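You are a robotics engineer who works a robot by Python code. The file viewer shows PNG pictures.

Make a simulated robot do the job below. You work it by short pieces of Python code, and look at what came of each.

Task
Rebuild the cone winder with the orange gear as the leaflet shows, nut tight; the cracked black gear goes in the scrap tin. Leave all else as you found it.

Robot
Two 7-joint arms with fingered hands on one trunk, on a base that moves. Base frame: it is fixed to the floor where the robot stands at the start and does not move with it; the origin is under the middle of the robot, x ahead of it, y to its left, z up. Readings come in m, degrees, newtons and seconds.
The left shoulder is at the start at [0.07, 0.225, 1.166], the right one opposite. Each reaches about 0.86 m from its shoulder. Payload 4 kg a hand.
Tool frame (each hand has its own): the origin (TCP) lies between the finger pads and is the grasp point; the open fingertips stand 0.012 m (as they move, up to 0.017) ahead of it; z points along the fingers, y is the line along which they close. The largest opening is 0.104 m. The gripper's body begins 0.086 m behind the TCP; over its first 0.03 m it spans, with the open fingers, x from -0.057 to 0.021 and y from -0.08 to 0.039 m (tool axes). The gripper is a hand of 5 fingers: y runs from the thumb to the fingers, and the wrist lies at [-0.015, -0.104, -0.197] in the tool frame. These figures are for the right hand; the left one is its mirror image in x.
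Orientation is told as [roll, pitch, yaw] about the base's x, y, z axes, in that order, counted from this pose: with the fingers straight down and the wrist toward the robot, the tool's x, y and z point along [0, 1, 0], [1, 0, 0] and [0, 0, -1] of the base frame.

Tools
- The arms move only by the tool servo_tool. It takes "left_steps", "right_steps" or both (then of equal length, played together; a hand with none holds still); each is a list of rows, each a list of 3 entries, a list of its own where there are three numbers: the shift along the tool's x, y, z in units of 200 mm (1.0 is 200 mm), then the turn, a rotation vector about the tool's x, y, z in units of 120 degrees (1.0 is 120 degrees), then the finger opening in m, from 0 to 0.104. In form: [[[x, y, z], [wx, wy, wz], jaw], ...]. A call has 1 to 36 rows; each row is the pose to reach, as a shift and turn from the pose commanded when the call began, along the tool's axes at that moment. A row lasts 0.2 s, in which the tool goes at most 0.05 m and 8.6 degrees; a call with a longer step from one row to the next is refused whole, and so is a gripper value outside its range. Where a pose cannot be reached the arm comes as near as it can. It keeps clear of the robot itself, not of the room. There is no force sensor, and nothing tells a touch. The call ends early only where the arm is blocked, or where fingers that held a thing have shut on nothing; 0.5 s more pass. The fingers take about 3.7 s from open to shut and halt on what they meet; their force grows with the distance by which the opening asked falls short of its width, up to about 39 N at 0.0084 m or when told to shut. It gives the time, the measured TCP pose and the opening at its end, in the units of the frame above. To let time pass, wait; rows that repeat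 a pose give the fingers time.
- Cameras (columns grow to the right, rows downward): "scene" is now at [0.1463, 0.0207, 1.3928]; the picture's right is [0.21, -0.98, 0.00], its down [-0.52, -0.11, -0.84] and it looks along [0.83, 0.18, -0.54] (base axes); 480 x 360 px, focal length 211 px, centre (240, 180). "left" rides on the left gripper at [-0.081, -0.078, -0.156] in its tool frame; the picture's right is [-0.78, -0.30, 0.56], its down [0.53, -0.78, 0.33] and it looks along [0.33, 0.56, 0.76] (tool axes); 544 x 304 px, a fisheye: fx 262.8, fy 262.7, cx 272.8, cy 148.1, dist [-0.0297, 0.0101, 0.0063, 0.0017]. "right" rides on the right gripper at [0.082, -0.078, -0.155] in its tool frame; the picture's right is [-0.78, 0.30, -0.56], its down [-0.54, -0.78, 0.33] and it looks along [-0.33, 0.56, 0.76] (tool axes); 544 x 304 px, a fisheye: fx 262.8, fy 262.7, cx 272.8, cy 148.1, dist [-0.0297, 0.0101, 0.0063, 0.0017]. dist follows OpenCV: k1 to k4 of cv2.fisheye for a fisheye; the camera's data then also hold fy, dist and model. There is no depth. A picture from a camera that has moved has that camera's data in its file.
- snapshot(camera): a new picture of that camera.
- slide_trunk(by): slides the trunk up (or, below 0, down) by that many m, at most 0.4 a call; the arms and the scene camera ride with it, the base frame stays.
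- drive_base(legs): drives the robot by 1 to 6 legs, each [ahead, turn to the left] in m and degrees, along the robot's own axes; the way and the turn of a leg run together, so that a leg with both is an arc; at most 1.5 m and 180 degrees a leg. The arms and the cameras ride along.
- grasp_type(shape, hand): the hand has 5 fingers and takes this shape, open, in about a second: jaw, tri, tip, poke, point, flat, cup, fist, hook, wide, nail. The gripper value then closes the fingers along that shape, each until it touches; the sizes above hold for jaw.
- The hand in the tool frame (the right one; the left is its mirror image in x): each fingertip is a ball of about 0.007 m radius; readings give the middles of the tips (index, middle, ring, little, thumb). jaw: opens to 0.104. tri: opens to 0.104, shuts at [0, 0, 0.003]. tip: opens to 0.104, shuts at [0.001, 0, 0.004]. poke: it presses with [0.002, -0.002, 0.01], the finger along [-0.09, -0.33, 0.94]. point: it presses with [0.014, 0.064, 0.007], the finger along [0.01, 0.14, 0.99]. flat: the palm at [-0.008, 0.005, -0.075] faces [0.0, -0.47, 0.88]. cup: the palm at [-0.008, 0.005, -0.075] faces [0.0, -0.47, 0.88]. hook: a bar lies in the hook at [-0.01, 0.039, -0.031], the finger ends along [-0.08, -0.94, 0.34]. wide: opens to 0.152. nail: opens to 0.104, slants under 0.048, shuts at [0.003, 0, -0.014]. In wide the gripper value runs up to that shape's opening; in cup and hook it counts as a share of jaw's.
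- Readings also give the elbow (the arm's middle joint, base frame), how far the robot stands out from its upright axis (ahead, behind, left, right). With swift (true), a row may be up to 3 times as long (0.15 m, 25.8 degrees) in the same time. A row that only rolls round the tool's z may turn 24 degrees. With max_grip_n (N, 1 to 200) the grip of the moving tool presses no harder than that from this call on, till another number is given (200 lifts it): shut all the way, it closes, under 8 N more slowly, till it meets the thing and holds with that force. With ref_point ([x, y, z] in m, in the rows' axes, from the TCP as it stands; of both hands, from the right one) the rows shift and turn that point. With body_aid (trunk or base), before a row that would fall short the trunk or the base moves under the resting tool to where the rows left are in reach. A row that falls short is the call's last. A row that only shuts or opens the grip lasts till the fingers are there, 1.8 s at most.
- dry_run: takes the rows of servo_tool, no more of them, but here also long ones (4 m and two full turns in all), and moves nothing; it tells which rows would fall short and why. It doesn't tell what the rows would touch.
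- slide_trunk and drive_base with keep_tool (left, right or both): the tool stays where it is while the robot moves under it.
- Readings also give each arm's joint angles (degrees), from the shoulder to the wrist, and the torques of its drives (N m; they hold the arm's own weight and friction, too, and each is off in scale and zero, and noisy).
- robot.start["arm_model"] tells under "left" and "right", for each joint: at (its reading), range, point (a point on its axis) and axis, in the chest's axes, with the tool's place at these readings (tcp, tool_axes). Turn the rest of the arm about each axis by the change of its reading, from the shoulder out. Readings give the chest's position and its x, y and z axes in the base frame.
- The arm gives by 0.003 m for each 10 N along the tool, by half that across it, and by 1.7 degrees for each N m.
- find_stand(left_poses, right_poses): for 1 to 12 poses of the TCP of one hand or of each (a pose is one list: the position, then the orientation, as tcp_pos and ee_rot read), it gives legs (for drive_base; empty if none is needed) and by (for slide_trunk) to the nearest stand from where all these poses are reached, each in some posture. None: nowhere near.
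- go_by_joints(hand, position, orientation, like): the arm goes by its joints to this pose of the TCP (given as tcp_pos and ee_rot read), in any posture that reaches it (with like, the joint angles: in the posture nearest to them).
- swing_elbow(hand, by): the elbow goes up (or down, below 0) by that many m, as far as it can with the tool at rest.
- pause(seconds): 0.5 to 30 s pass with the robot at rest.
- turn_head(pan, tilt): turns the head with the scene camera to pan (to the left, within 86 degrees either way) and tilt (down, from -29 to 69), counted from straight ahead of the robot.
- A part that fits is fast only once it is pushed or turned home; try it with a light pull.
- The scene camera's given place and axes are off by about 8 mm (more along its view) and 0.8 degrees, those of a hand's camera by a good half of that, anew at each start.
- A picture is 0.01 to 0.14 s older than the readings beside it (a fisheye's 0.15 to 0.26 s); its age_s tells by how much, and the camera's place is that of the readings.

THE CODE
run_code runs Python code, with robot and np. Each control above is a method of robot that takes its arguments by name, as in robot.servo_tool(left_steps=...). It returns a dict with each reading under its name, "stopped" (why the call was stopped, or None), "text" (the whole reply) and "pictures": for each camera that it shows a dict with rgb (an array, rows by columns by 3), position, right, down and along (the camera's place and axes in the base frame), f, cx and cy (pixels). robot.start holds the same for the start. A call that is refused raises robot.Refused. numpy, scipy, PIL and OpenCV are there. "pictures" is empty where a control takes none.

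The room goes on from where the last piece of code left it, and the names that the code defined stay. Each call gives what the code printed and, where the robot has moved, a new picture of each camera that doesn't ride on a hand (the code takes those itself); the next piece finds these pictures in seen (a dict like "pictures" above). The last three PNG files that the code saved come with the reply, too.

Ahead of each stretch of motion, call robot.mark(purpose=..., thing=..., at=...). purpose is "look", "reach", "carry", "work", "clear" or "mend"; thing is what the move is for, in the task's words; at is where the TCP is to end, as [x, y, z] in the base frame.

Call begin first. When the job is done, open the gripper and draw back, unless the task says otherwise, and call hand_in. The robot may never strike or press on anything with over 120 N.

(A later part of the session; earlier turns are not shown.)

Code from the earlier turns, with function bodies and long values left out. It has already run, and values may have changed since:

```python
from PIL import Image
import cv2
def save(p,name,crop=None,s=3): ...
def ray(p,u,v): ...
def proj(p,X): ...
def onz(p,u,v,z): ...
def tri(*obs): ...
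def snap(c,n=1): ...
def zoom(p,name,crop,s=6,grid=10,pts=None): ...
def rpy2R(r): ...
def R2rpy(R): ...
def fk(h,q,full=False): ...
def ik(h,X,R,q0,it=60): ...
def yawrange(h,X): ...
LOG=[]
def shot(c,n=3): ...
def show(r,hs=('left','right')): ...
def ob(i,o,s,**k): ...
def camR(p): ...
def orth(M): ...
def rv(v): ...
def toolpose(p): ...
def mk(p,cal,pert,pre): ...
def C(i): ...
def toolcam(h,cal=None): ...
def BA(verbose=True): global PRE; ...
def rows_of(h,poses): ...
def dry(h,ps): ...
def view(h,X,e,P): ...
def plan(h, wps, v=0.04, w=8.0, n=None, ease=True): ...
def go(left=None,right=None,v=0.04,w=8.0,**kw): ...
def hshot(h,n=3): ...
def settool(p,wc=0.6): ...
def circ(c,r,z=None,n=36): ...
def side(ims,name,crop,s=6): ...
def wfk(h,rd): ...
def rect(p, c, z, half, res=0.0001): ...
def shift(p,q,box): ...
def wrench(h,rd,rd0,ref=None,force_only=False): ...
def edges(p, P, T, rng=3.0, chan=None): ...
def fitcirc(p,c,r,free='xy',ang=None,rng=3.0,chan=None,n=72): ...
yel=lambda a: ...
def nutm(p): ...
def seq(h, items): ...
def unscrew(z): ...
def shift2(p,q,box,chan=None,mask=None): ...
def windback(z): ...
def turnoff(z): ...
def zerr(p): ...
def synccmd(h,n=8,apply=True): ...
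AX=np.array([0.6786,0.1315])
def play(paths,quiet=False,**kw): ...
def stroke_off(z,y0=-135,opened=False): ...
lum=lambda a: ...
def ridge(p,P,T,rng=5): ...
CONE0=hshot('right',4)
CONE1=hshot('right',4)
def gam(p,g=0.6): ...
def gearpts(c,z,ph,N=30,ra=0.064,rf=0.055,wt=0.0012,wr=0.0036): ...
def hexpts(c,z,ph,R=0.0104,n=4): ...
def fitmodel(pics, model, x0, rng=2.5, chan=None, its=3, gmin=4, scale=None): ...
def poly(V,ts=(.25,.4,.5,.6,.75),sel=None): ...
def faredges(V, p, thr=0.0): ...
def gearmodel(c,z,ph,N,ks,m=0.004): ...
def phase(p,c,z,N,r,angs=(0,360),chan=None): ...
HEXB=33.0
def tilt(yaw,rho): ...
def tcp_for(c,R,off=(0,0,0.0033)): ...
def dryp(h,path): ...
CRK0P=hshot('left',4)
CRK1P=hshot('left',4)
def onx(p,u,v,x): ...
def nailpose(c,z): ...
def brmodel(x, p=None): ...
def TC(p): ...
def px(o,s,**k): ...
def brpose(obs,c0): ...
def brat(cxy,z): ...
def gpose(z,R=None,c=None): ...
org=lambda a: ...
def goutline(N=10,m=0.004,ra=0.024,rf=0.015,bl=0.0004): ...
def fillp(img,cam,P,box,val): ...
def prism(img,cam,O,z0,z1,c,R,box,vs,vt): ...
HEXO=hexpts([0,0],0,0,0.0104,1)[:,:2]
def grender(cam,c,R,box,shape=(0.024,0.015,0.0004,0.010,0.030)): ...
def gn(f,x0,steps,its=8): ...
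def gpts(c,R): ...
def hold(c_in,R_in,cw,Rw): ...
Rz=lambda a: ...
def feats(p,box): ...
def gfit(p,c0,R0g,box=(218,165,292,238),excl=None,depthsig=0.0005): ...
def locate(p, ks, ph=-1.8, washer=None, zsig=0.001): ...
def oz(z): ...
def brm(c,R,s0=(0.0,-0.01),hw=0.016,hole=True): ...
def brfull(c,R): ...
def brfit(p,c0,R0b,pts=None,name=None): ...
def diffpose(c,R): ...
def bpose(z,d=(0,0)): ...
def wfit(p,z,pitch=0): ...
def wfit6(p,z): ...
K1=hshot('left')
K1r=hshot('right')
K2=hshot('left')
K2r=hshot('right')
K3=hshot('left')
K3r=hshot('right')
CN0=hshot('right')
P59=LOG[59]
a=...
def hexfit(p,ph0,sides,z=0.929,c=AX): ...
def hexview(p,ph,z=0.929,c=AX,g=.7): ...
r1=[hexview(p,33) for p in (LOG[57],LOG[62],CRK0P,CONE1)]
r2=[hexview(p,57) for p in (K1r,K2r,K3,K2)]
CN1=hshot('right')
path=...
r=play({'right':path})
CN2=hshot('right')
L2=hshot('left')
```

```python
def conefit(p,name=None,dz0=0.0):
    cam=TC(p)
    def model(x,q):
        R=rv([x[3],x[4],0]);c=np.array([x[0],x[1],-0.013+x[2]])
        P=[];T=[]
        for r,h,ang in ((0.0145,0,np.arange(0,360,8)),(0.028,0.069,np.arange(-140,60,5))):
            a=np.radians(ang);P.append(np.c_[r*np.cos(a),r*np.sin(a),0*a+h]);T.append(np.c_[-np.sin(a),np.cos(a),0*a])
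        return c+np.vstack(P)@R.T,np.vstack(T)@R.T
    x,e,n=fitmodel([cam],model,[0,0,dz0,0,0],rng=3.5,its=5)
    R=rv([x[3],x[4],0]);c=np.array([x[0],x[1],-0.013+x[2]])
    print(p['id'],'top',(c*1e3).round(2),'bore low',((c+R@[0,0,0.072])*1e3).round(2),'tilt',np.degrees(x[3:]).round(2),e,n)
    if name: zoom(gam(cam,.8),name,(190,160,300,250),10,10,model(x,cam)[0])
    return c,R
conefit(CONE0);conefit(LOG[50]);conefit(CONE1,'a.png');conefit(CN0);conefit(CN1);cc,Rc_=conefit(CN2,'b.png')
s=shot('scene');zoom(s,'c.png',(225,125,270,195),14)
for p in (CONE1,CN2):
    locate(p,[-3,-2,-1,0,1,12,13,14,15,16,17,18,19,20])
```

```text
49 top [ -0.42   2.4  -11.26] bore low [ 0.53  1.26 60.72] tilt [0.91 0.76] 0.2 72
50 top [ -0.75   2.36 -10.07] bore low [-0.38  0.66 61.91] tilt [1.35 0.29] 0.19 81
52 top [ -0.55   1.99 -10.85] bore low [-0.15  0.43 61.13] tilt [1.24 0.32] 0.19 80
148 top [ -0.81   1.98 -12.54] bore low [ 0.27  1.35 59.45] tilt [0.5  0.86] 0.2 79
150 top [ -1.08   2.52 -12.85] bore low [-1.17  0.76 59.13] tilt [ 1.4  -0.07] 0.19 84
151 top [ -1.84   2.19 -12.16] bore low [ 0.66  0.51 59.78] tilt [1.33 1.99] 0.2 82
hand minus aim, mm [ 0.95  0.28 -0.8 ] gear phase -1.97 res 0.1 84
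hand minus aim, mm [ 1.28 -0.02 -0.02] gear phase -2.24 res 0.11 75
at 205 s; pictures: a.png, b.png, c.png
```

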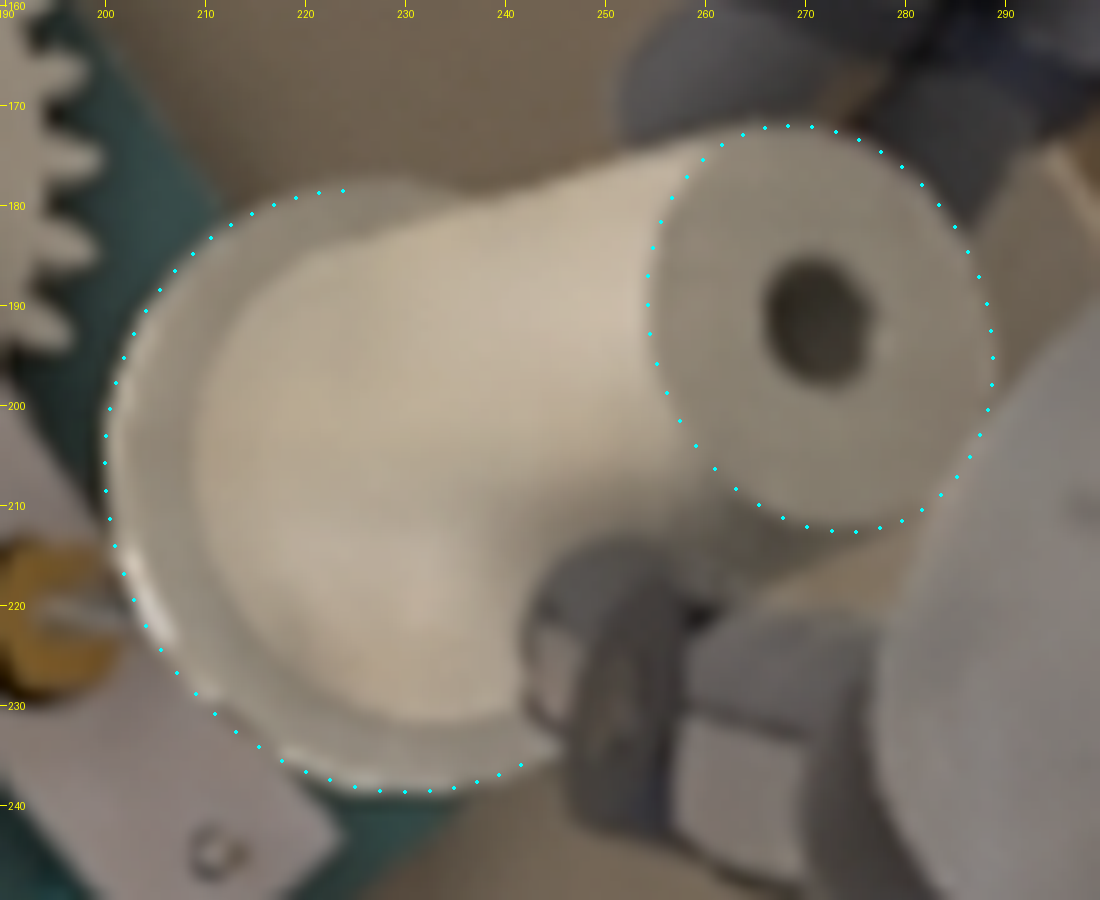

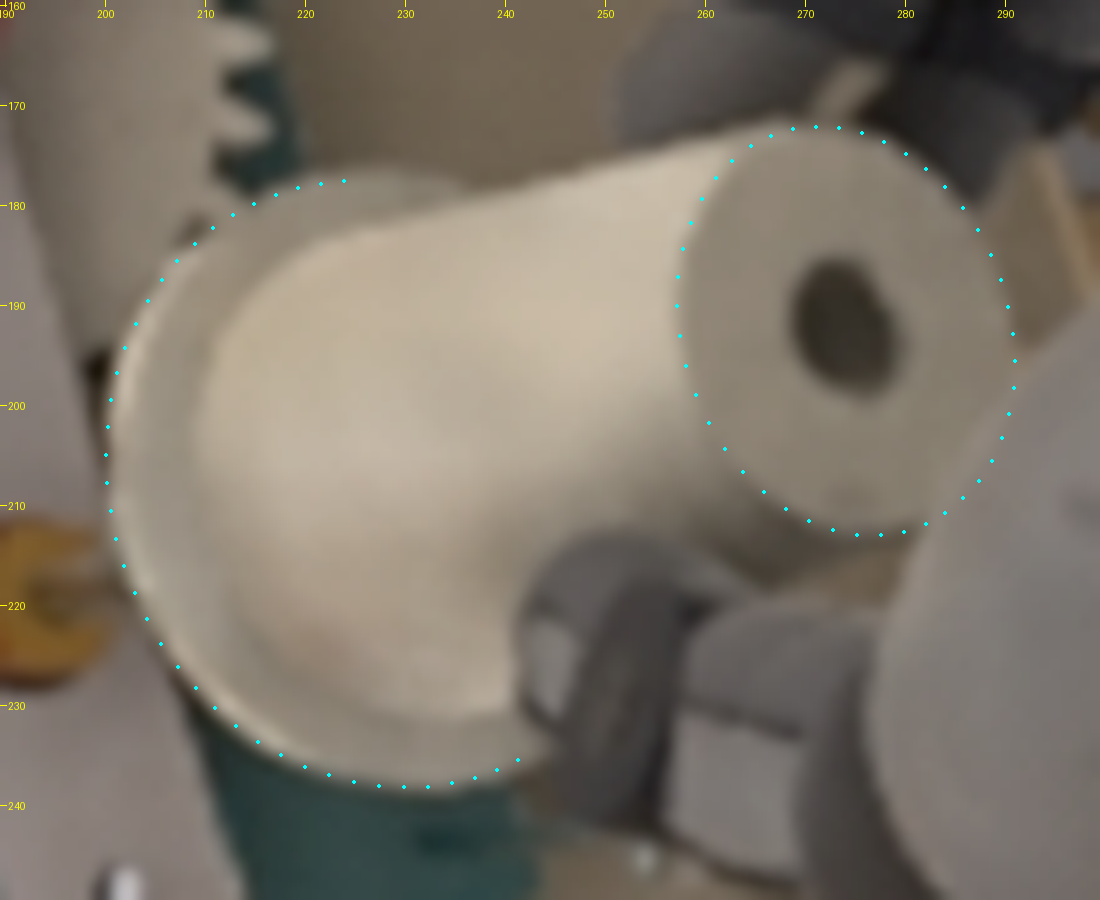

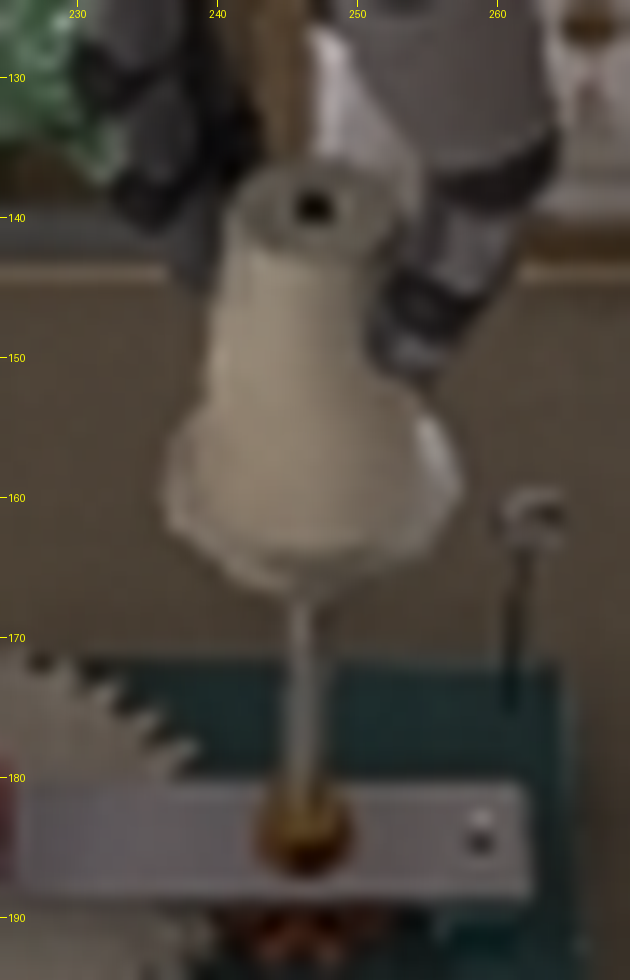

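```python
cC=np.array([0.0006,-0.0003,0.058]);RCo=rv(np.radians([0.4,1.3,0]))
def cpose(z,yaw=56,d=(0,0)): return hold(cC,RCo,[AX[0]+d[0],AX[1]+d[1],z],rpy2R([0,0,yaw]))
path=seq('right',[([(*cpose(1.018),None)],dict(v=0.005,ease=False)),([(*cpose(0.993),None)],dict(v=0.004,ease=False))])
r=play({'right':path})
CN3=hshot('right');settool(CN3,.4);print(zerr(CN3))
conefit(CN3,'a.png')
s=shot('scene');zoom(s,'c.png',(225,125,270,195),14)
```

```text
right t 207.7 cmd [0.6779 0.1318 1.051 ] [-1.3 -0.4 56. ] err mm [ 0.1 -0.   0.9] deg [ 0.09  0.3  -0.1 ] w 0.0271 
   q [108.6, 35.9, -113.8, 112.7, -108.7, 44.0, -133.5] tau [21.9, -2.14, 4.41, -2.48, -1.02, -0.6, 0.09] chest z 1.2557
pic 154 right cam-derived minus cmd [ 0.6 -1.  -0.6] [-0.13  0.3  -0.22]
0.00042604309903970794
154 top [ -1.21   2.01 -12.39] bore low [ 0.48  0.31 59.57] tilt [1.36 1.34] 0.19 82
at 208 s; pictures: scene, a.png, c.png
```

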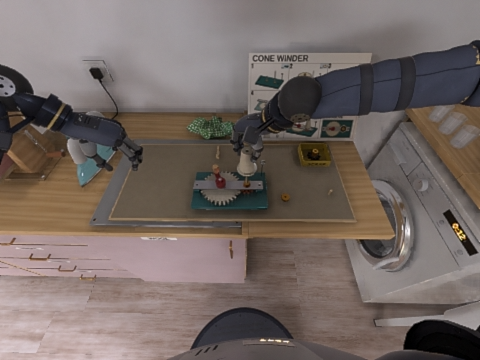

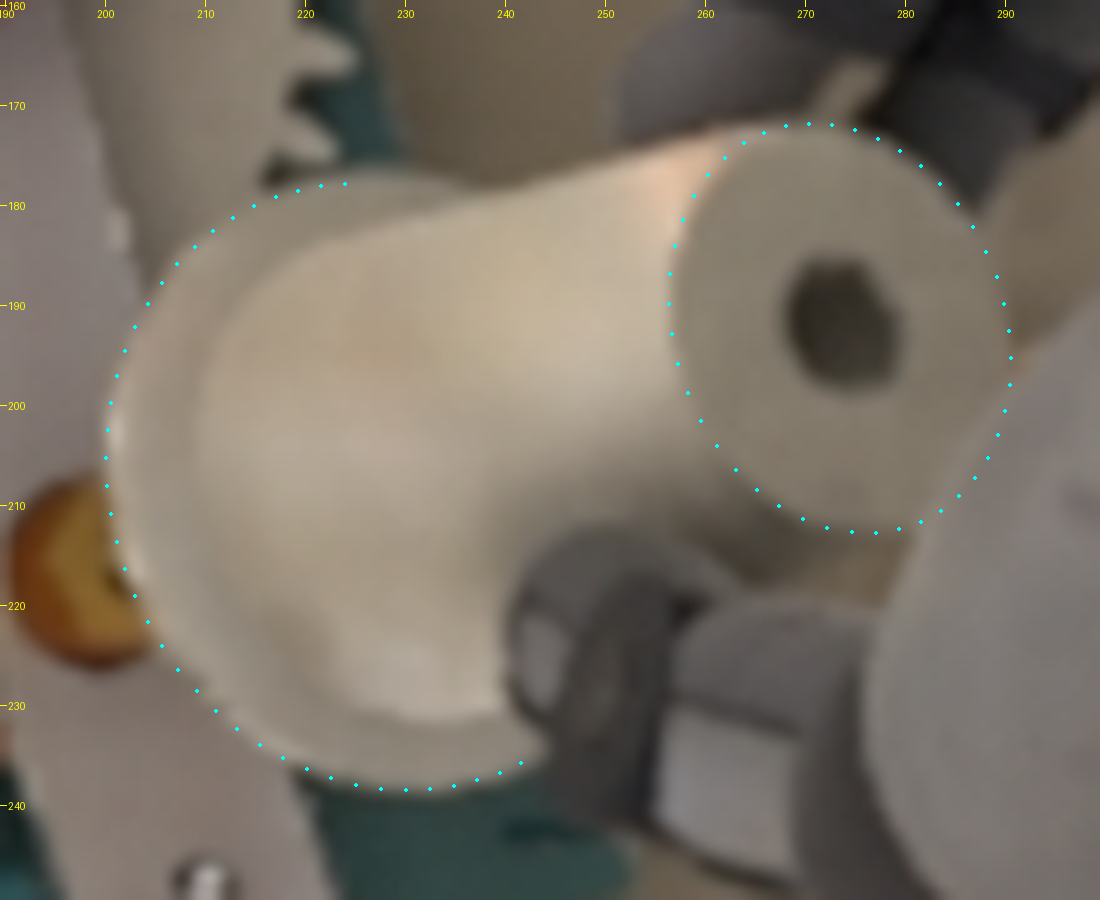

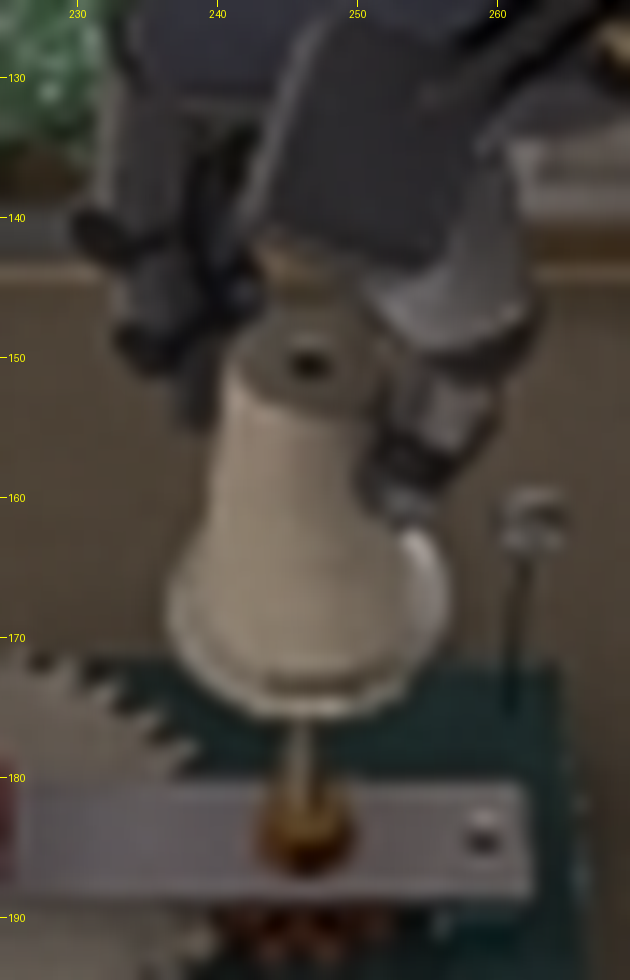

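```python
RCo=rv(np.radians([0.3,0.7,0]));cC=np.array([0.0003,-0.0003,0.058])
path=seq('right',[([(*cpose(0.945),None)],dict(v=0.010,ease=False)),([(*cpose(0.935),None)],dict(v=0.003,ease=False))])
r=play({'right':path})
CN4=hshot('right');settool(CN4,.4);print(zerr(CN4))
conefit(CN4,'a.png')
s=shot('scene');zoom(s,'c.png',(205,135,275,205),14)
```

```text
right t 209.8 cmd [0.6783 0.1317 0.993 ] [-0.7 -0.3 56. ] err mm [0.7 0.6 3. ] deg [ 0.19 -0.25 -0.2 ] w 0.0271 
   q [102.3, 34.9, -116.5, 111.5, -119.3, 40.4, -127.8] tau [18.23, -2.39, 3.46, -1.42, -0.67, -0.78, 0.13] chest z 1.2544
pic 156 right cam-derived minus cmd [ 1.3 -1.2  2.7] [ 0.14 -0.16 -0.07]
0.0027060297849170745
156 top [ -0.79   1.35 -13.4 ] bore low [ 0.58  0.11 58.58] tilt [0.99 1.09] 0.2 80
at 210 s; pictures: scene, a.png, c.png
```

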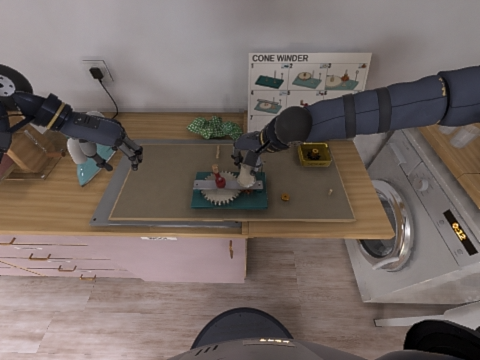

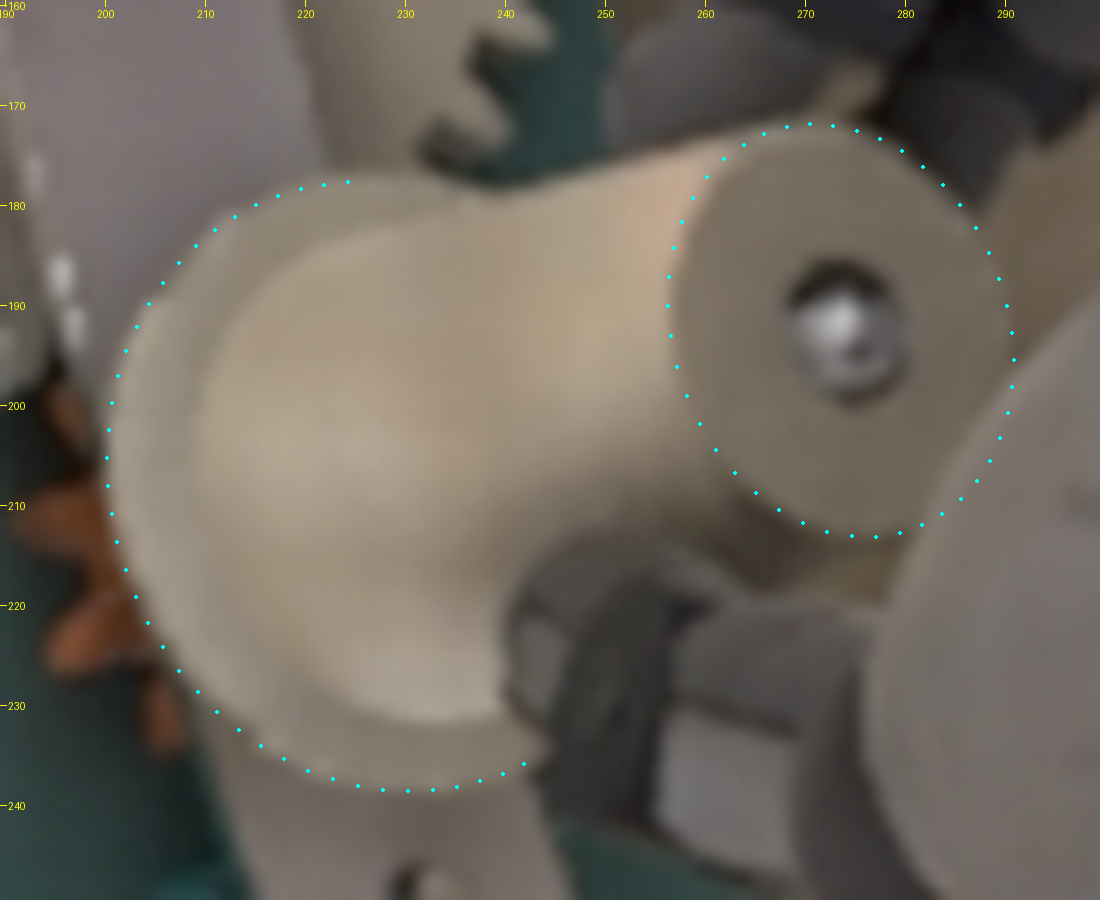

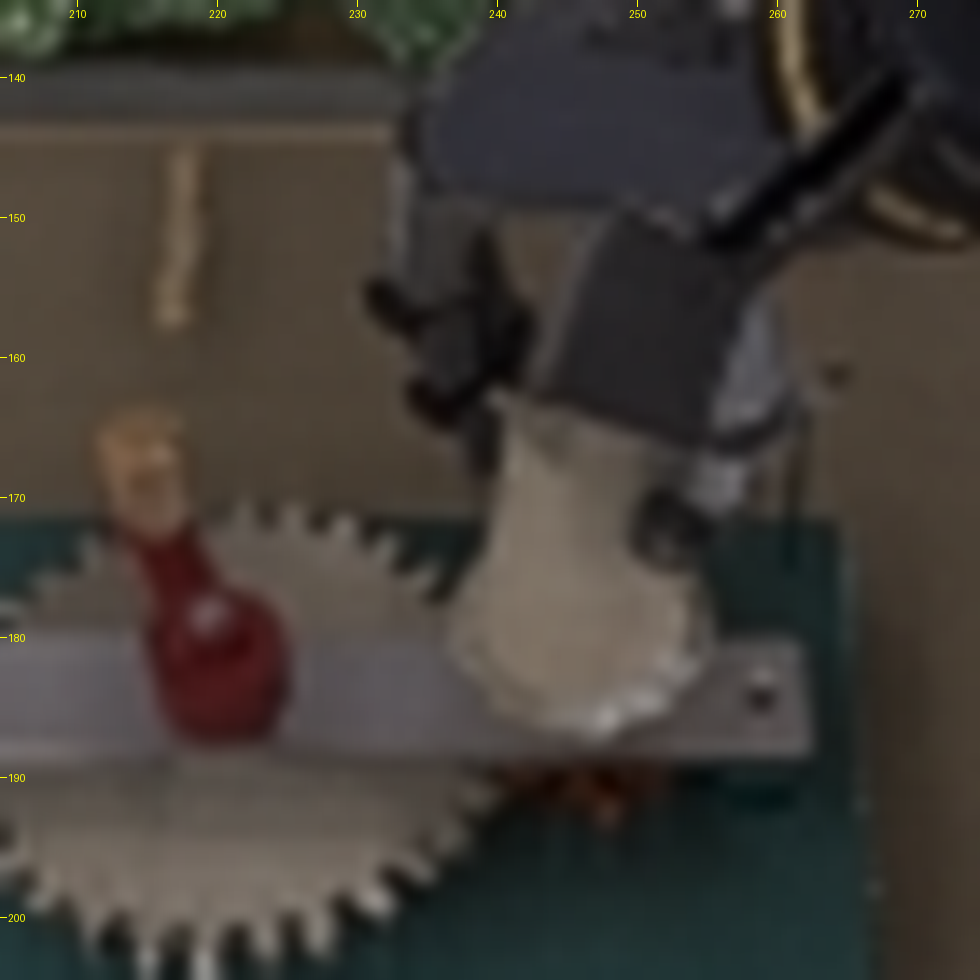

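```python
robot.mark(purpose='work',thing='cone',at=[AX[0],AX[1],0.987])
RCo=rv(np.radians([0.2,0.4,0]));cC=np.array([0.0003,0.0006,0.058])
locate(CN4,[-3,-2,-1,0,1,12,13,14,15,16,17,18,19,20])
path=seq('right',[([(*cpose(0.936,55),None)],dict()),([(*cpose(0.9355,43),None)],dict(w=2.5,ease=False))])
r=play({'right':path})
CN5=hshot('right');settool(CN5,.4);print(zerr(CN5))
conefit(CN5,'a.png');locate(CN5,[-3,-2,-1,0,1,12,13,14,15,16,17,18,19,20])
s=shot('scene');zoom(s,'c.png',(205,135,275,205),14)
```

```text
hand minus aim, mm [1.01 0.19 1.71] gear phase -2.31 res 0.21 83
right t 211.3 cmd [0.6779 0.131  0.9935] [-0.4 -0.2 43. ] err mm [0.7 1.1 2.6] deg [ 0.13 -0.43  0.2 ] w 0.0271 
   q [100.3, 33.6, -113.8, 113.9, -126.8, 51.0, -110.6] tau [19.09, -1.54, 3.34, -1.16, -0.76, -0.21, 0.07] chest z 1.2543
pic 158 right cam-derived minus cmd [ 0.5 -0.6 -0.5] [-0.15 -0.25  0.04]
0.0017992027305728797
158 top [ -1.3    1.73 -12.61] bore low [-0.21  0.41 59.37] tilt [1.06 0.87] 0.2 81
hand minus aim, mm [0.04 1.44 0.62] gear phase -2.95 res 0.22 81
at 211 s; pictures: scene, a.png, c.png
```

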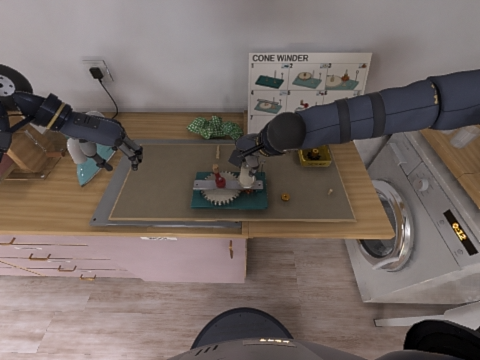

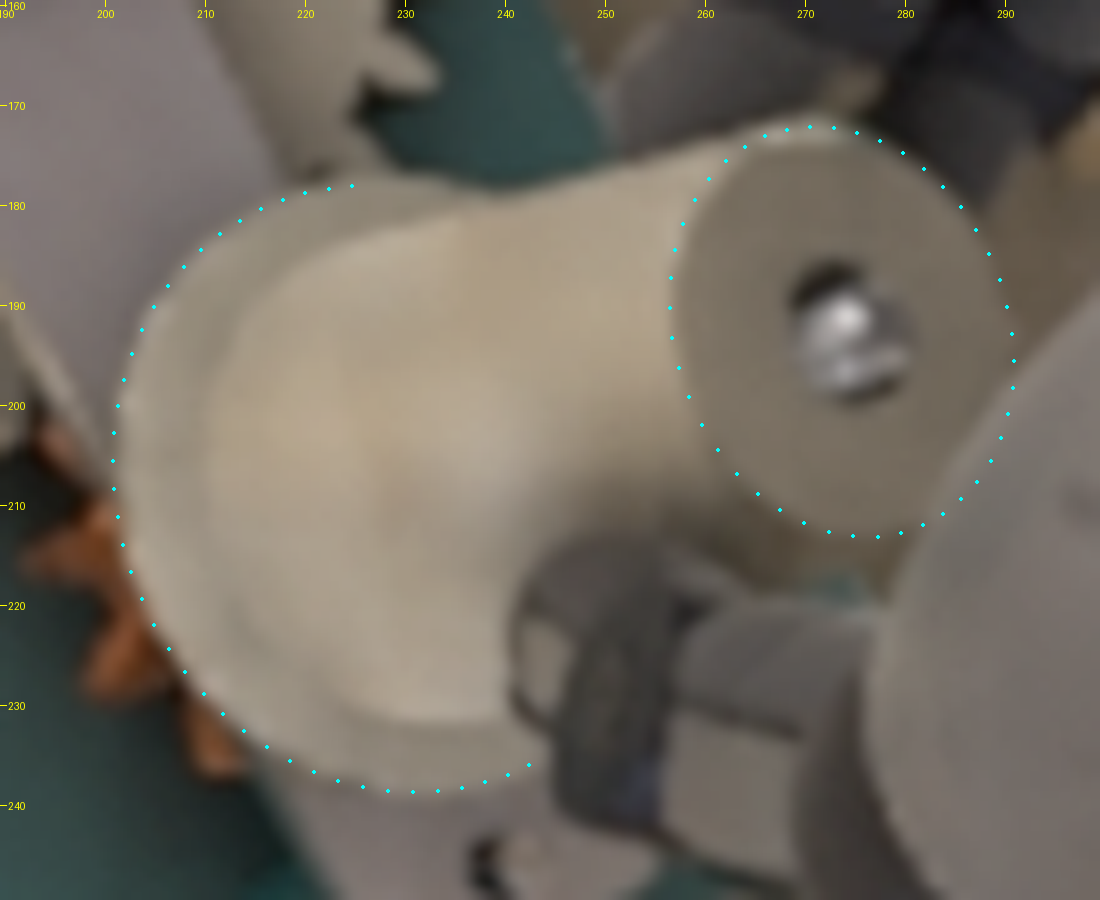

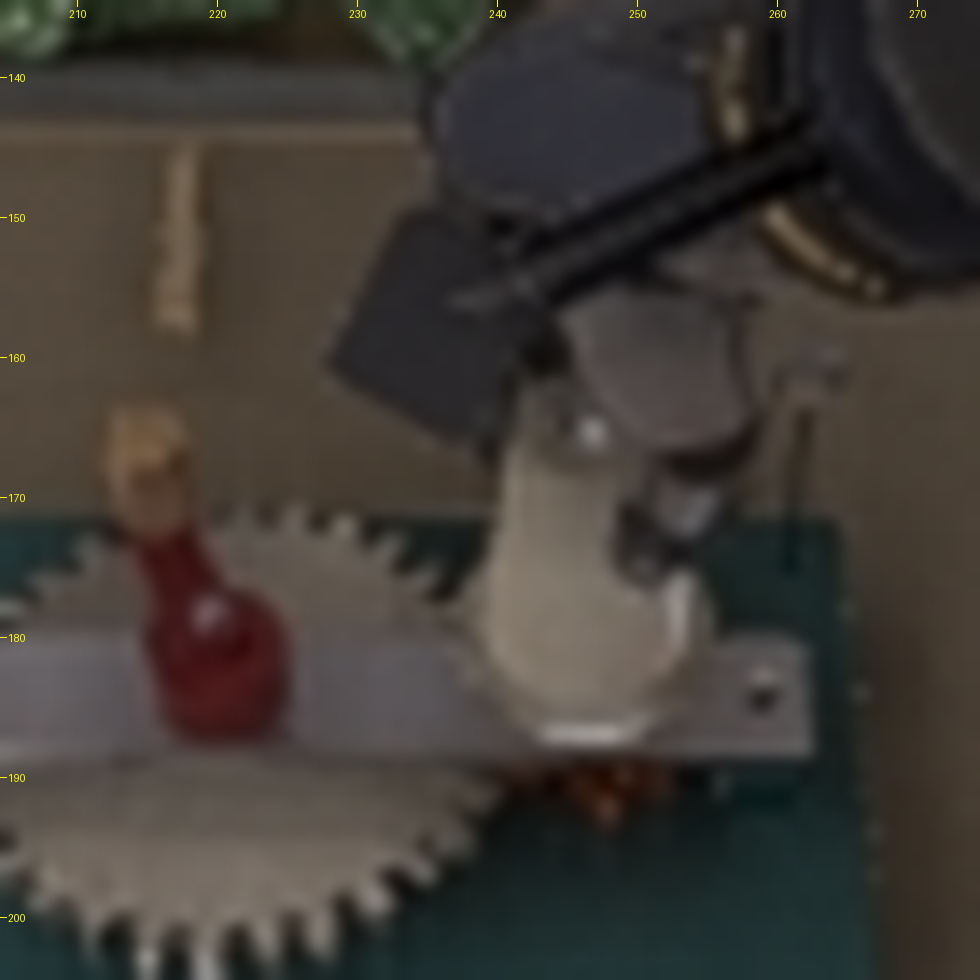

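```python
cC=np.array([0.0003,0.0005,0.058])
path=seq('right',[([(*cpose(0.9357,25,(0,-0.0004)),None)],dict(w=6,ease=False)),([(*cpose(0.9355,-12,(0,-0.0004)),None)],dict(w=3.5,ease=False))])
r=play({'right':path})
CN6=hshot('right');settool(CN6,.4);print(zerr(CN6))
conefit(CN6,'a.png');
s=shot('scene');zoom(s,'c.png',(205,135,275,205),14)
L3=hshot('left');side([gam(L2,.8),gam(L3,.8)],'b.png',(190,0,330,130),5)
```

```text
right t 214.5 cmd [0.6779 0.1313 0.9935] [ -0.4  -0.2 -12. ] err mm [-0.   0.9  1.2] deg [ 0.08 -0.12  0.1 ] w 0.0268 
   q [96.1, 18.1, -108.1, 107.3, -122.2, 90.9, -60.0] tau [22.55, -0.77, 4.04, -1.69, -1.13, 0.75, 0.07] chest z 1.2546
pic 160 right cam-derived minus cmd [ 0.1 -0.2  0.8] [ 0.06  0.09 -0.  ]
0.0008683517516394623
160 top [ -1.71   2.41 -11.91] bore low [-0.52  0.14 60.04] tilt [1.81 0.95] 0.19 77
pic 162 left cam-derived minus cmd [-1.6  0.1  0.2] [ 0.16 -0.07  0.1 ]
at 215 s; pictures: scene, a.png, c.png, b.png
```

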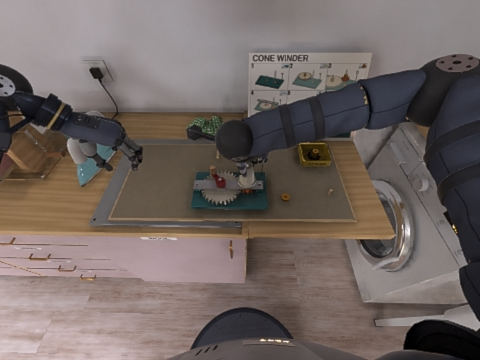

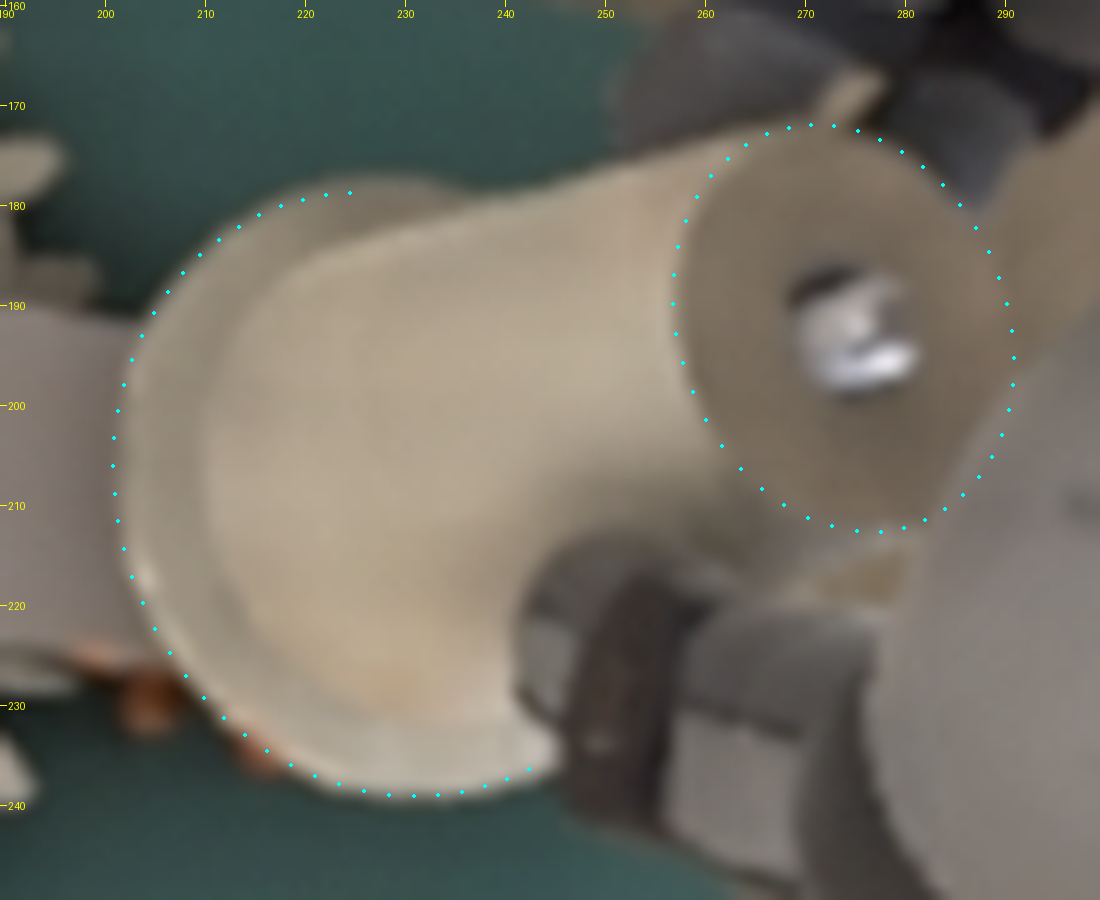

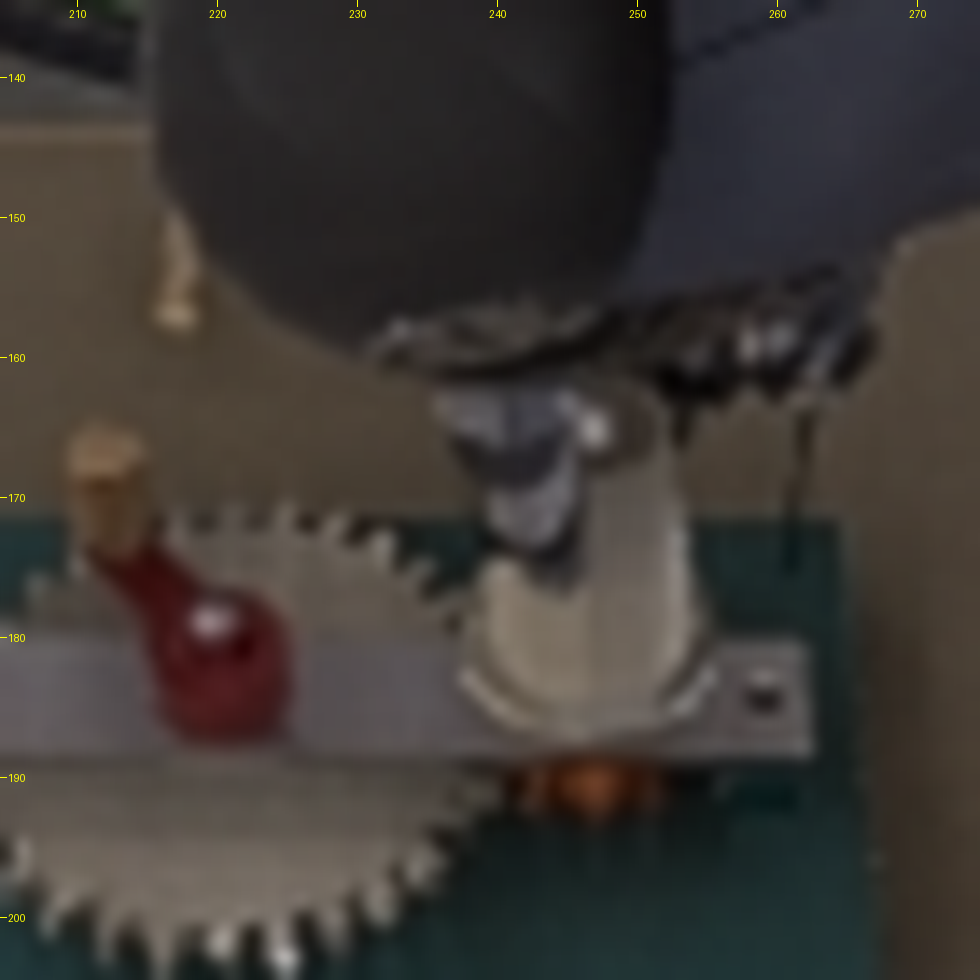

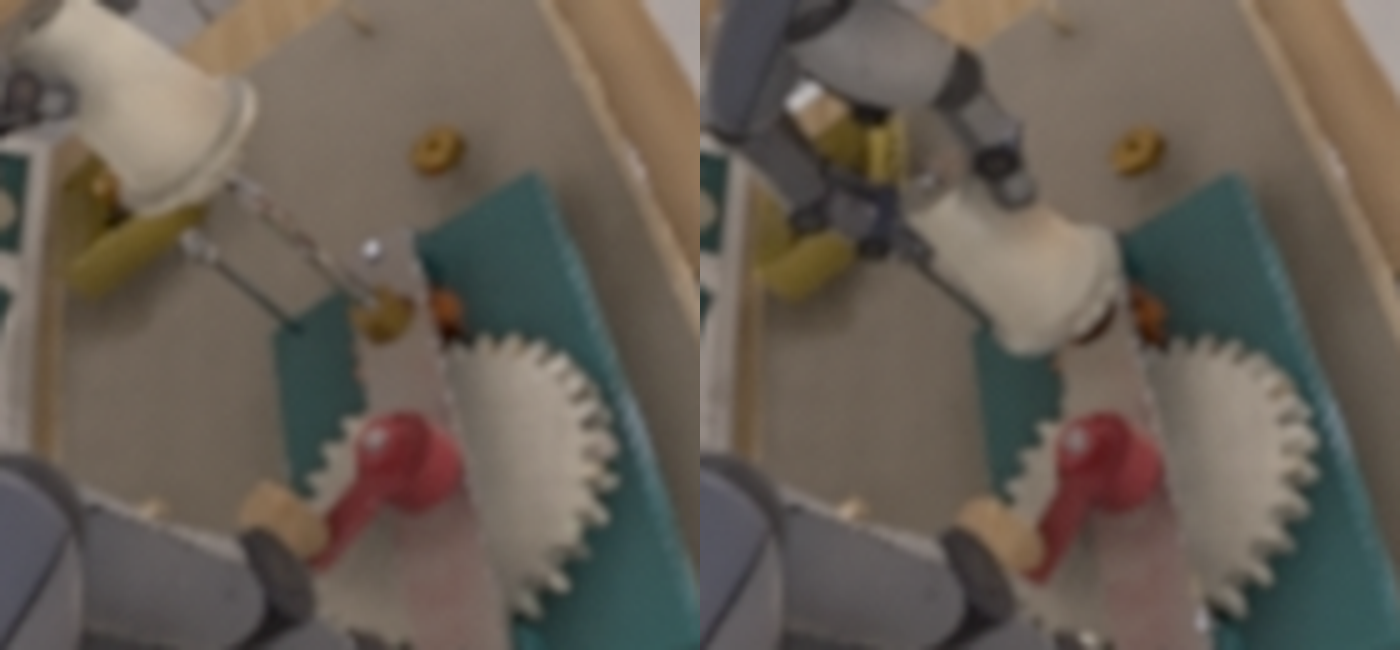

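```python
path=seq('right',[([(*cpose(0.9275,-16,(0,-0.0004)),None)],dict(v=0.003,ease=False))])
r=play({'right':path})
CN7=hshot('right');settool(CN7,.4);print(zerr(CN7))
conefit(CN7);
side([gam(CONE0,.8),gam(CN7,.8)],'a.png',(180,140,310,260),5)
s=shot('scene');zoom(s,'c.png',(205,135,275,205),14)
L4=hshot('left');side([gam(LOG[45],.8),gam(L4,.8)],'b.png',(190,0,330,130),5)
for y in (-135,-150,-170):
    dryp('right',plan('right',[(*cpose(0.9295,-80),None),(*cpose(0.9295,y),None)],w=8))
```

```text
right t 215.4 cmd [0.678  0.1314 0.9855] [ -0.4  -0.2 -16. ] err mm [ 0.6 -0.3  0.8] deg [ 0.  -0.   0.1] w 0.0269 
   q [94.9, 16.9, -108.2, 105.8, -121.7, 92.6, -56.8] tau [22.97, -0.25, 3.56, -1.71, -1.03, 0.95, 0.04] chest z 1.2546
pic 163 right cam-derived minus cmd [-0.2 -0.5  0.1] [0.18 0.13 0.04]
0.0005674754111026914
163 top [ -2.34   2.48 -11.26] bore low [-0.69  0.5  60.69] tilt [1.58 1.31] 0.3 79
pic 165 left cam-derived minus cmd [-1.8  0.1  0.2] [ 0.15 -0.08  0.11]
every row is in reach
every row is in reach
every row is in reach
at 215 s; pictures: scene, a.png, c.png, b.png
```

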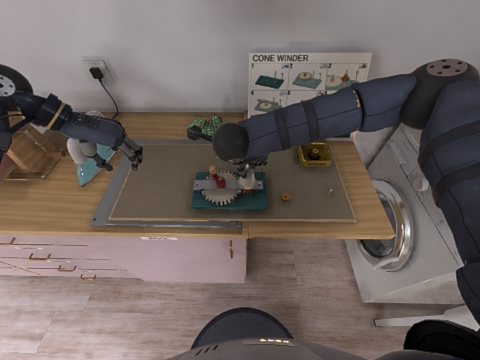

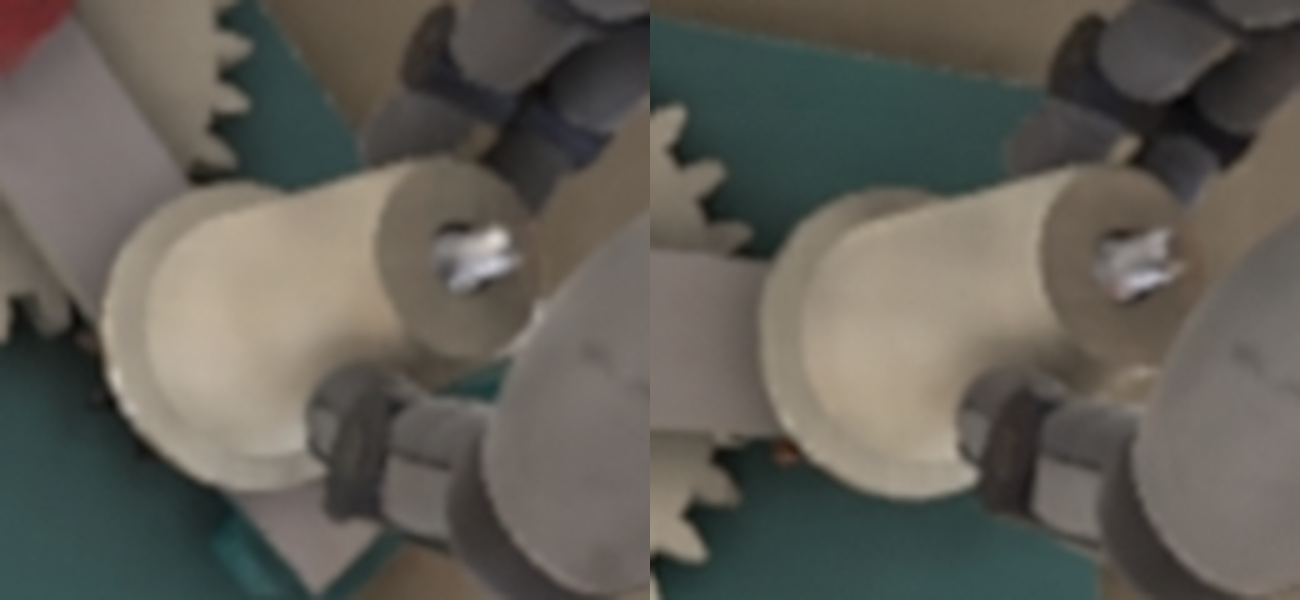

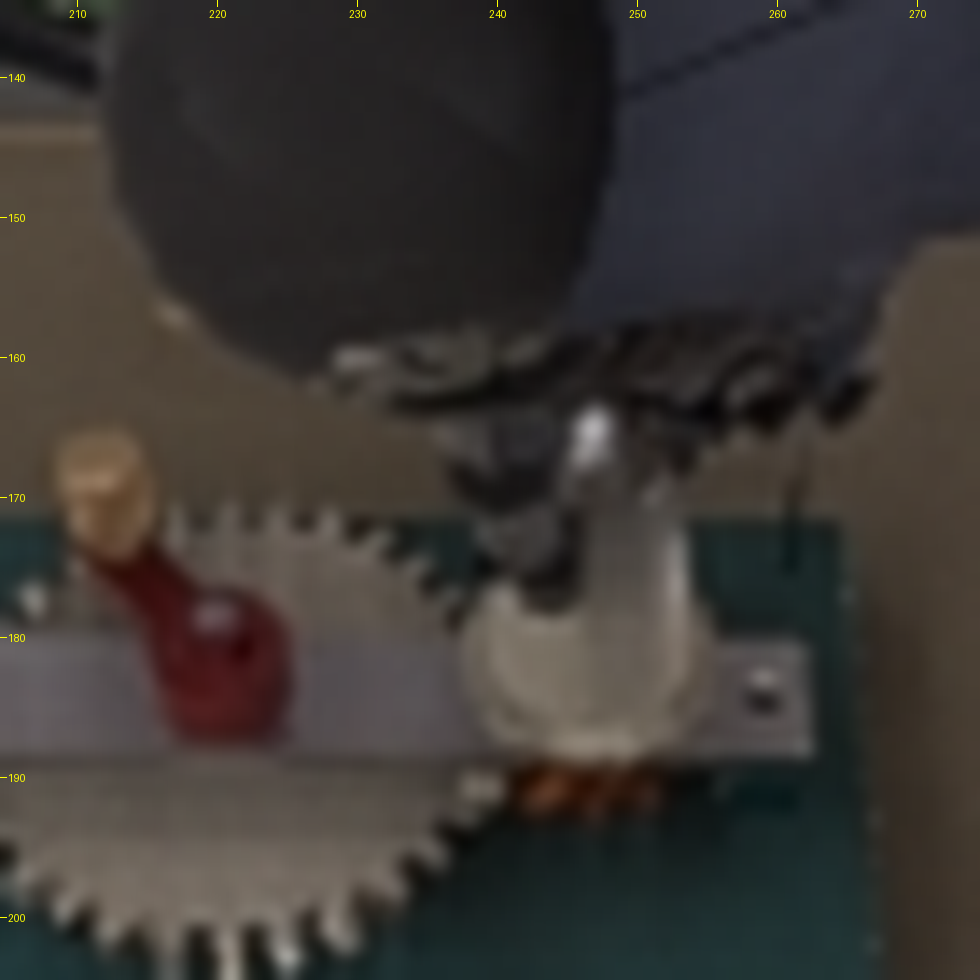

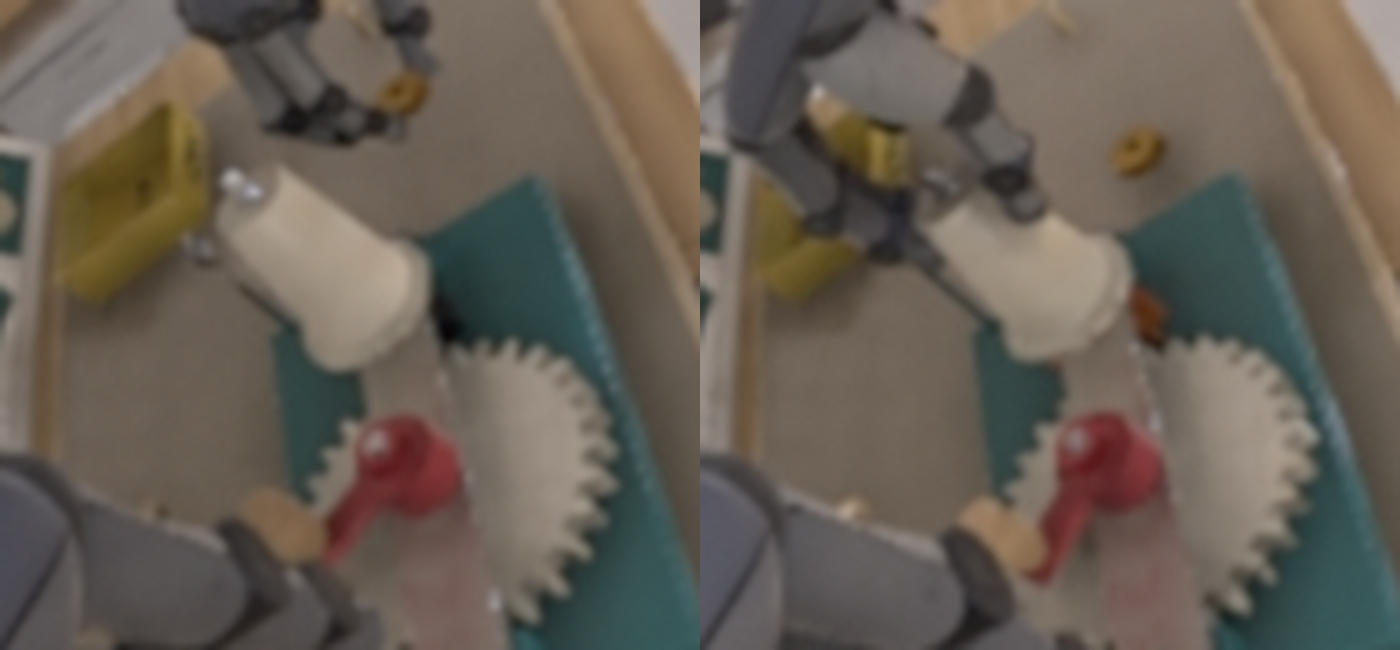

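```python
cC=np.array([0.0,0.0005,0.058])
path=seq('right',[([(*cpose(0.9268,-80,(0,-0.0002)),None),(*cpose(0.9265,-150,(0,0)),None)],dict(w=8.3)),([(*cpose(0.9245,-150,(0,0)),None)],dict())])
r=play({'right':path})
CN8=hshot('right');settool(CN8,.4);print(zerr(CN8))
conefit(CN8);
side([gam(CONE0,.8),gam(CN8,.8)],'a.png',(180,140,310,260),5)
s=shot('scene');zoom(s,'c.png',(195,135,275,205),14)
L4=hshot('left');side([gam(LOG[45],.8),gam(L4,.8)],'b.png',(190,0,330,130),5)
```

```text
right t 219.4 cmd [0.6794 0.1315 0.9825] [  -0.4   -0.2 -150. ] err mm [ 1.4 -0.1  2.4] deg [-0.41  0.11  0.  ] w 0.027 
   q [90.5, 2.4, -108.2, 51.7, -57.6, 107.7, 33.6] tau [22.56, -1.39, 2.02, -2.06, -0.16, 0.11, -0.03] chest z 1.255
pic 166 right cam-derived minus cmd [ 0.8 -0.5  2.4] [-0.13 -0.02 -0.03]
0.0022234061517976134
166 top [ -1.93   2.82 -10.7 ] bore low [-1.27  0.46 61.26] tilt [1.88 0.52] 0.3 72
pic 168 left cam-derived minus cmd [-1.5  1.   0.3] [ 0.22 -0.08  0.02]
at 219 s; pictures: scene, a.png, c.png, b.png
```

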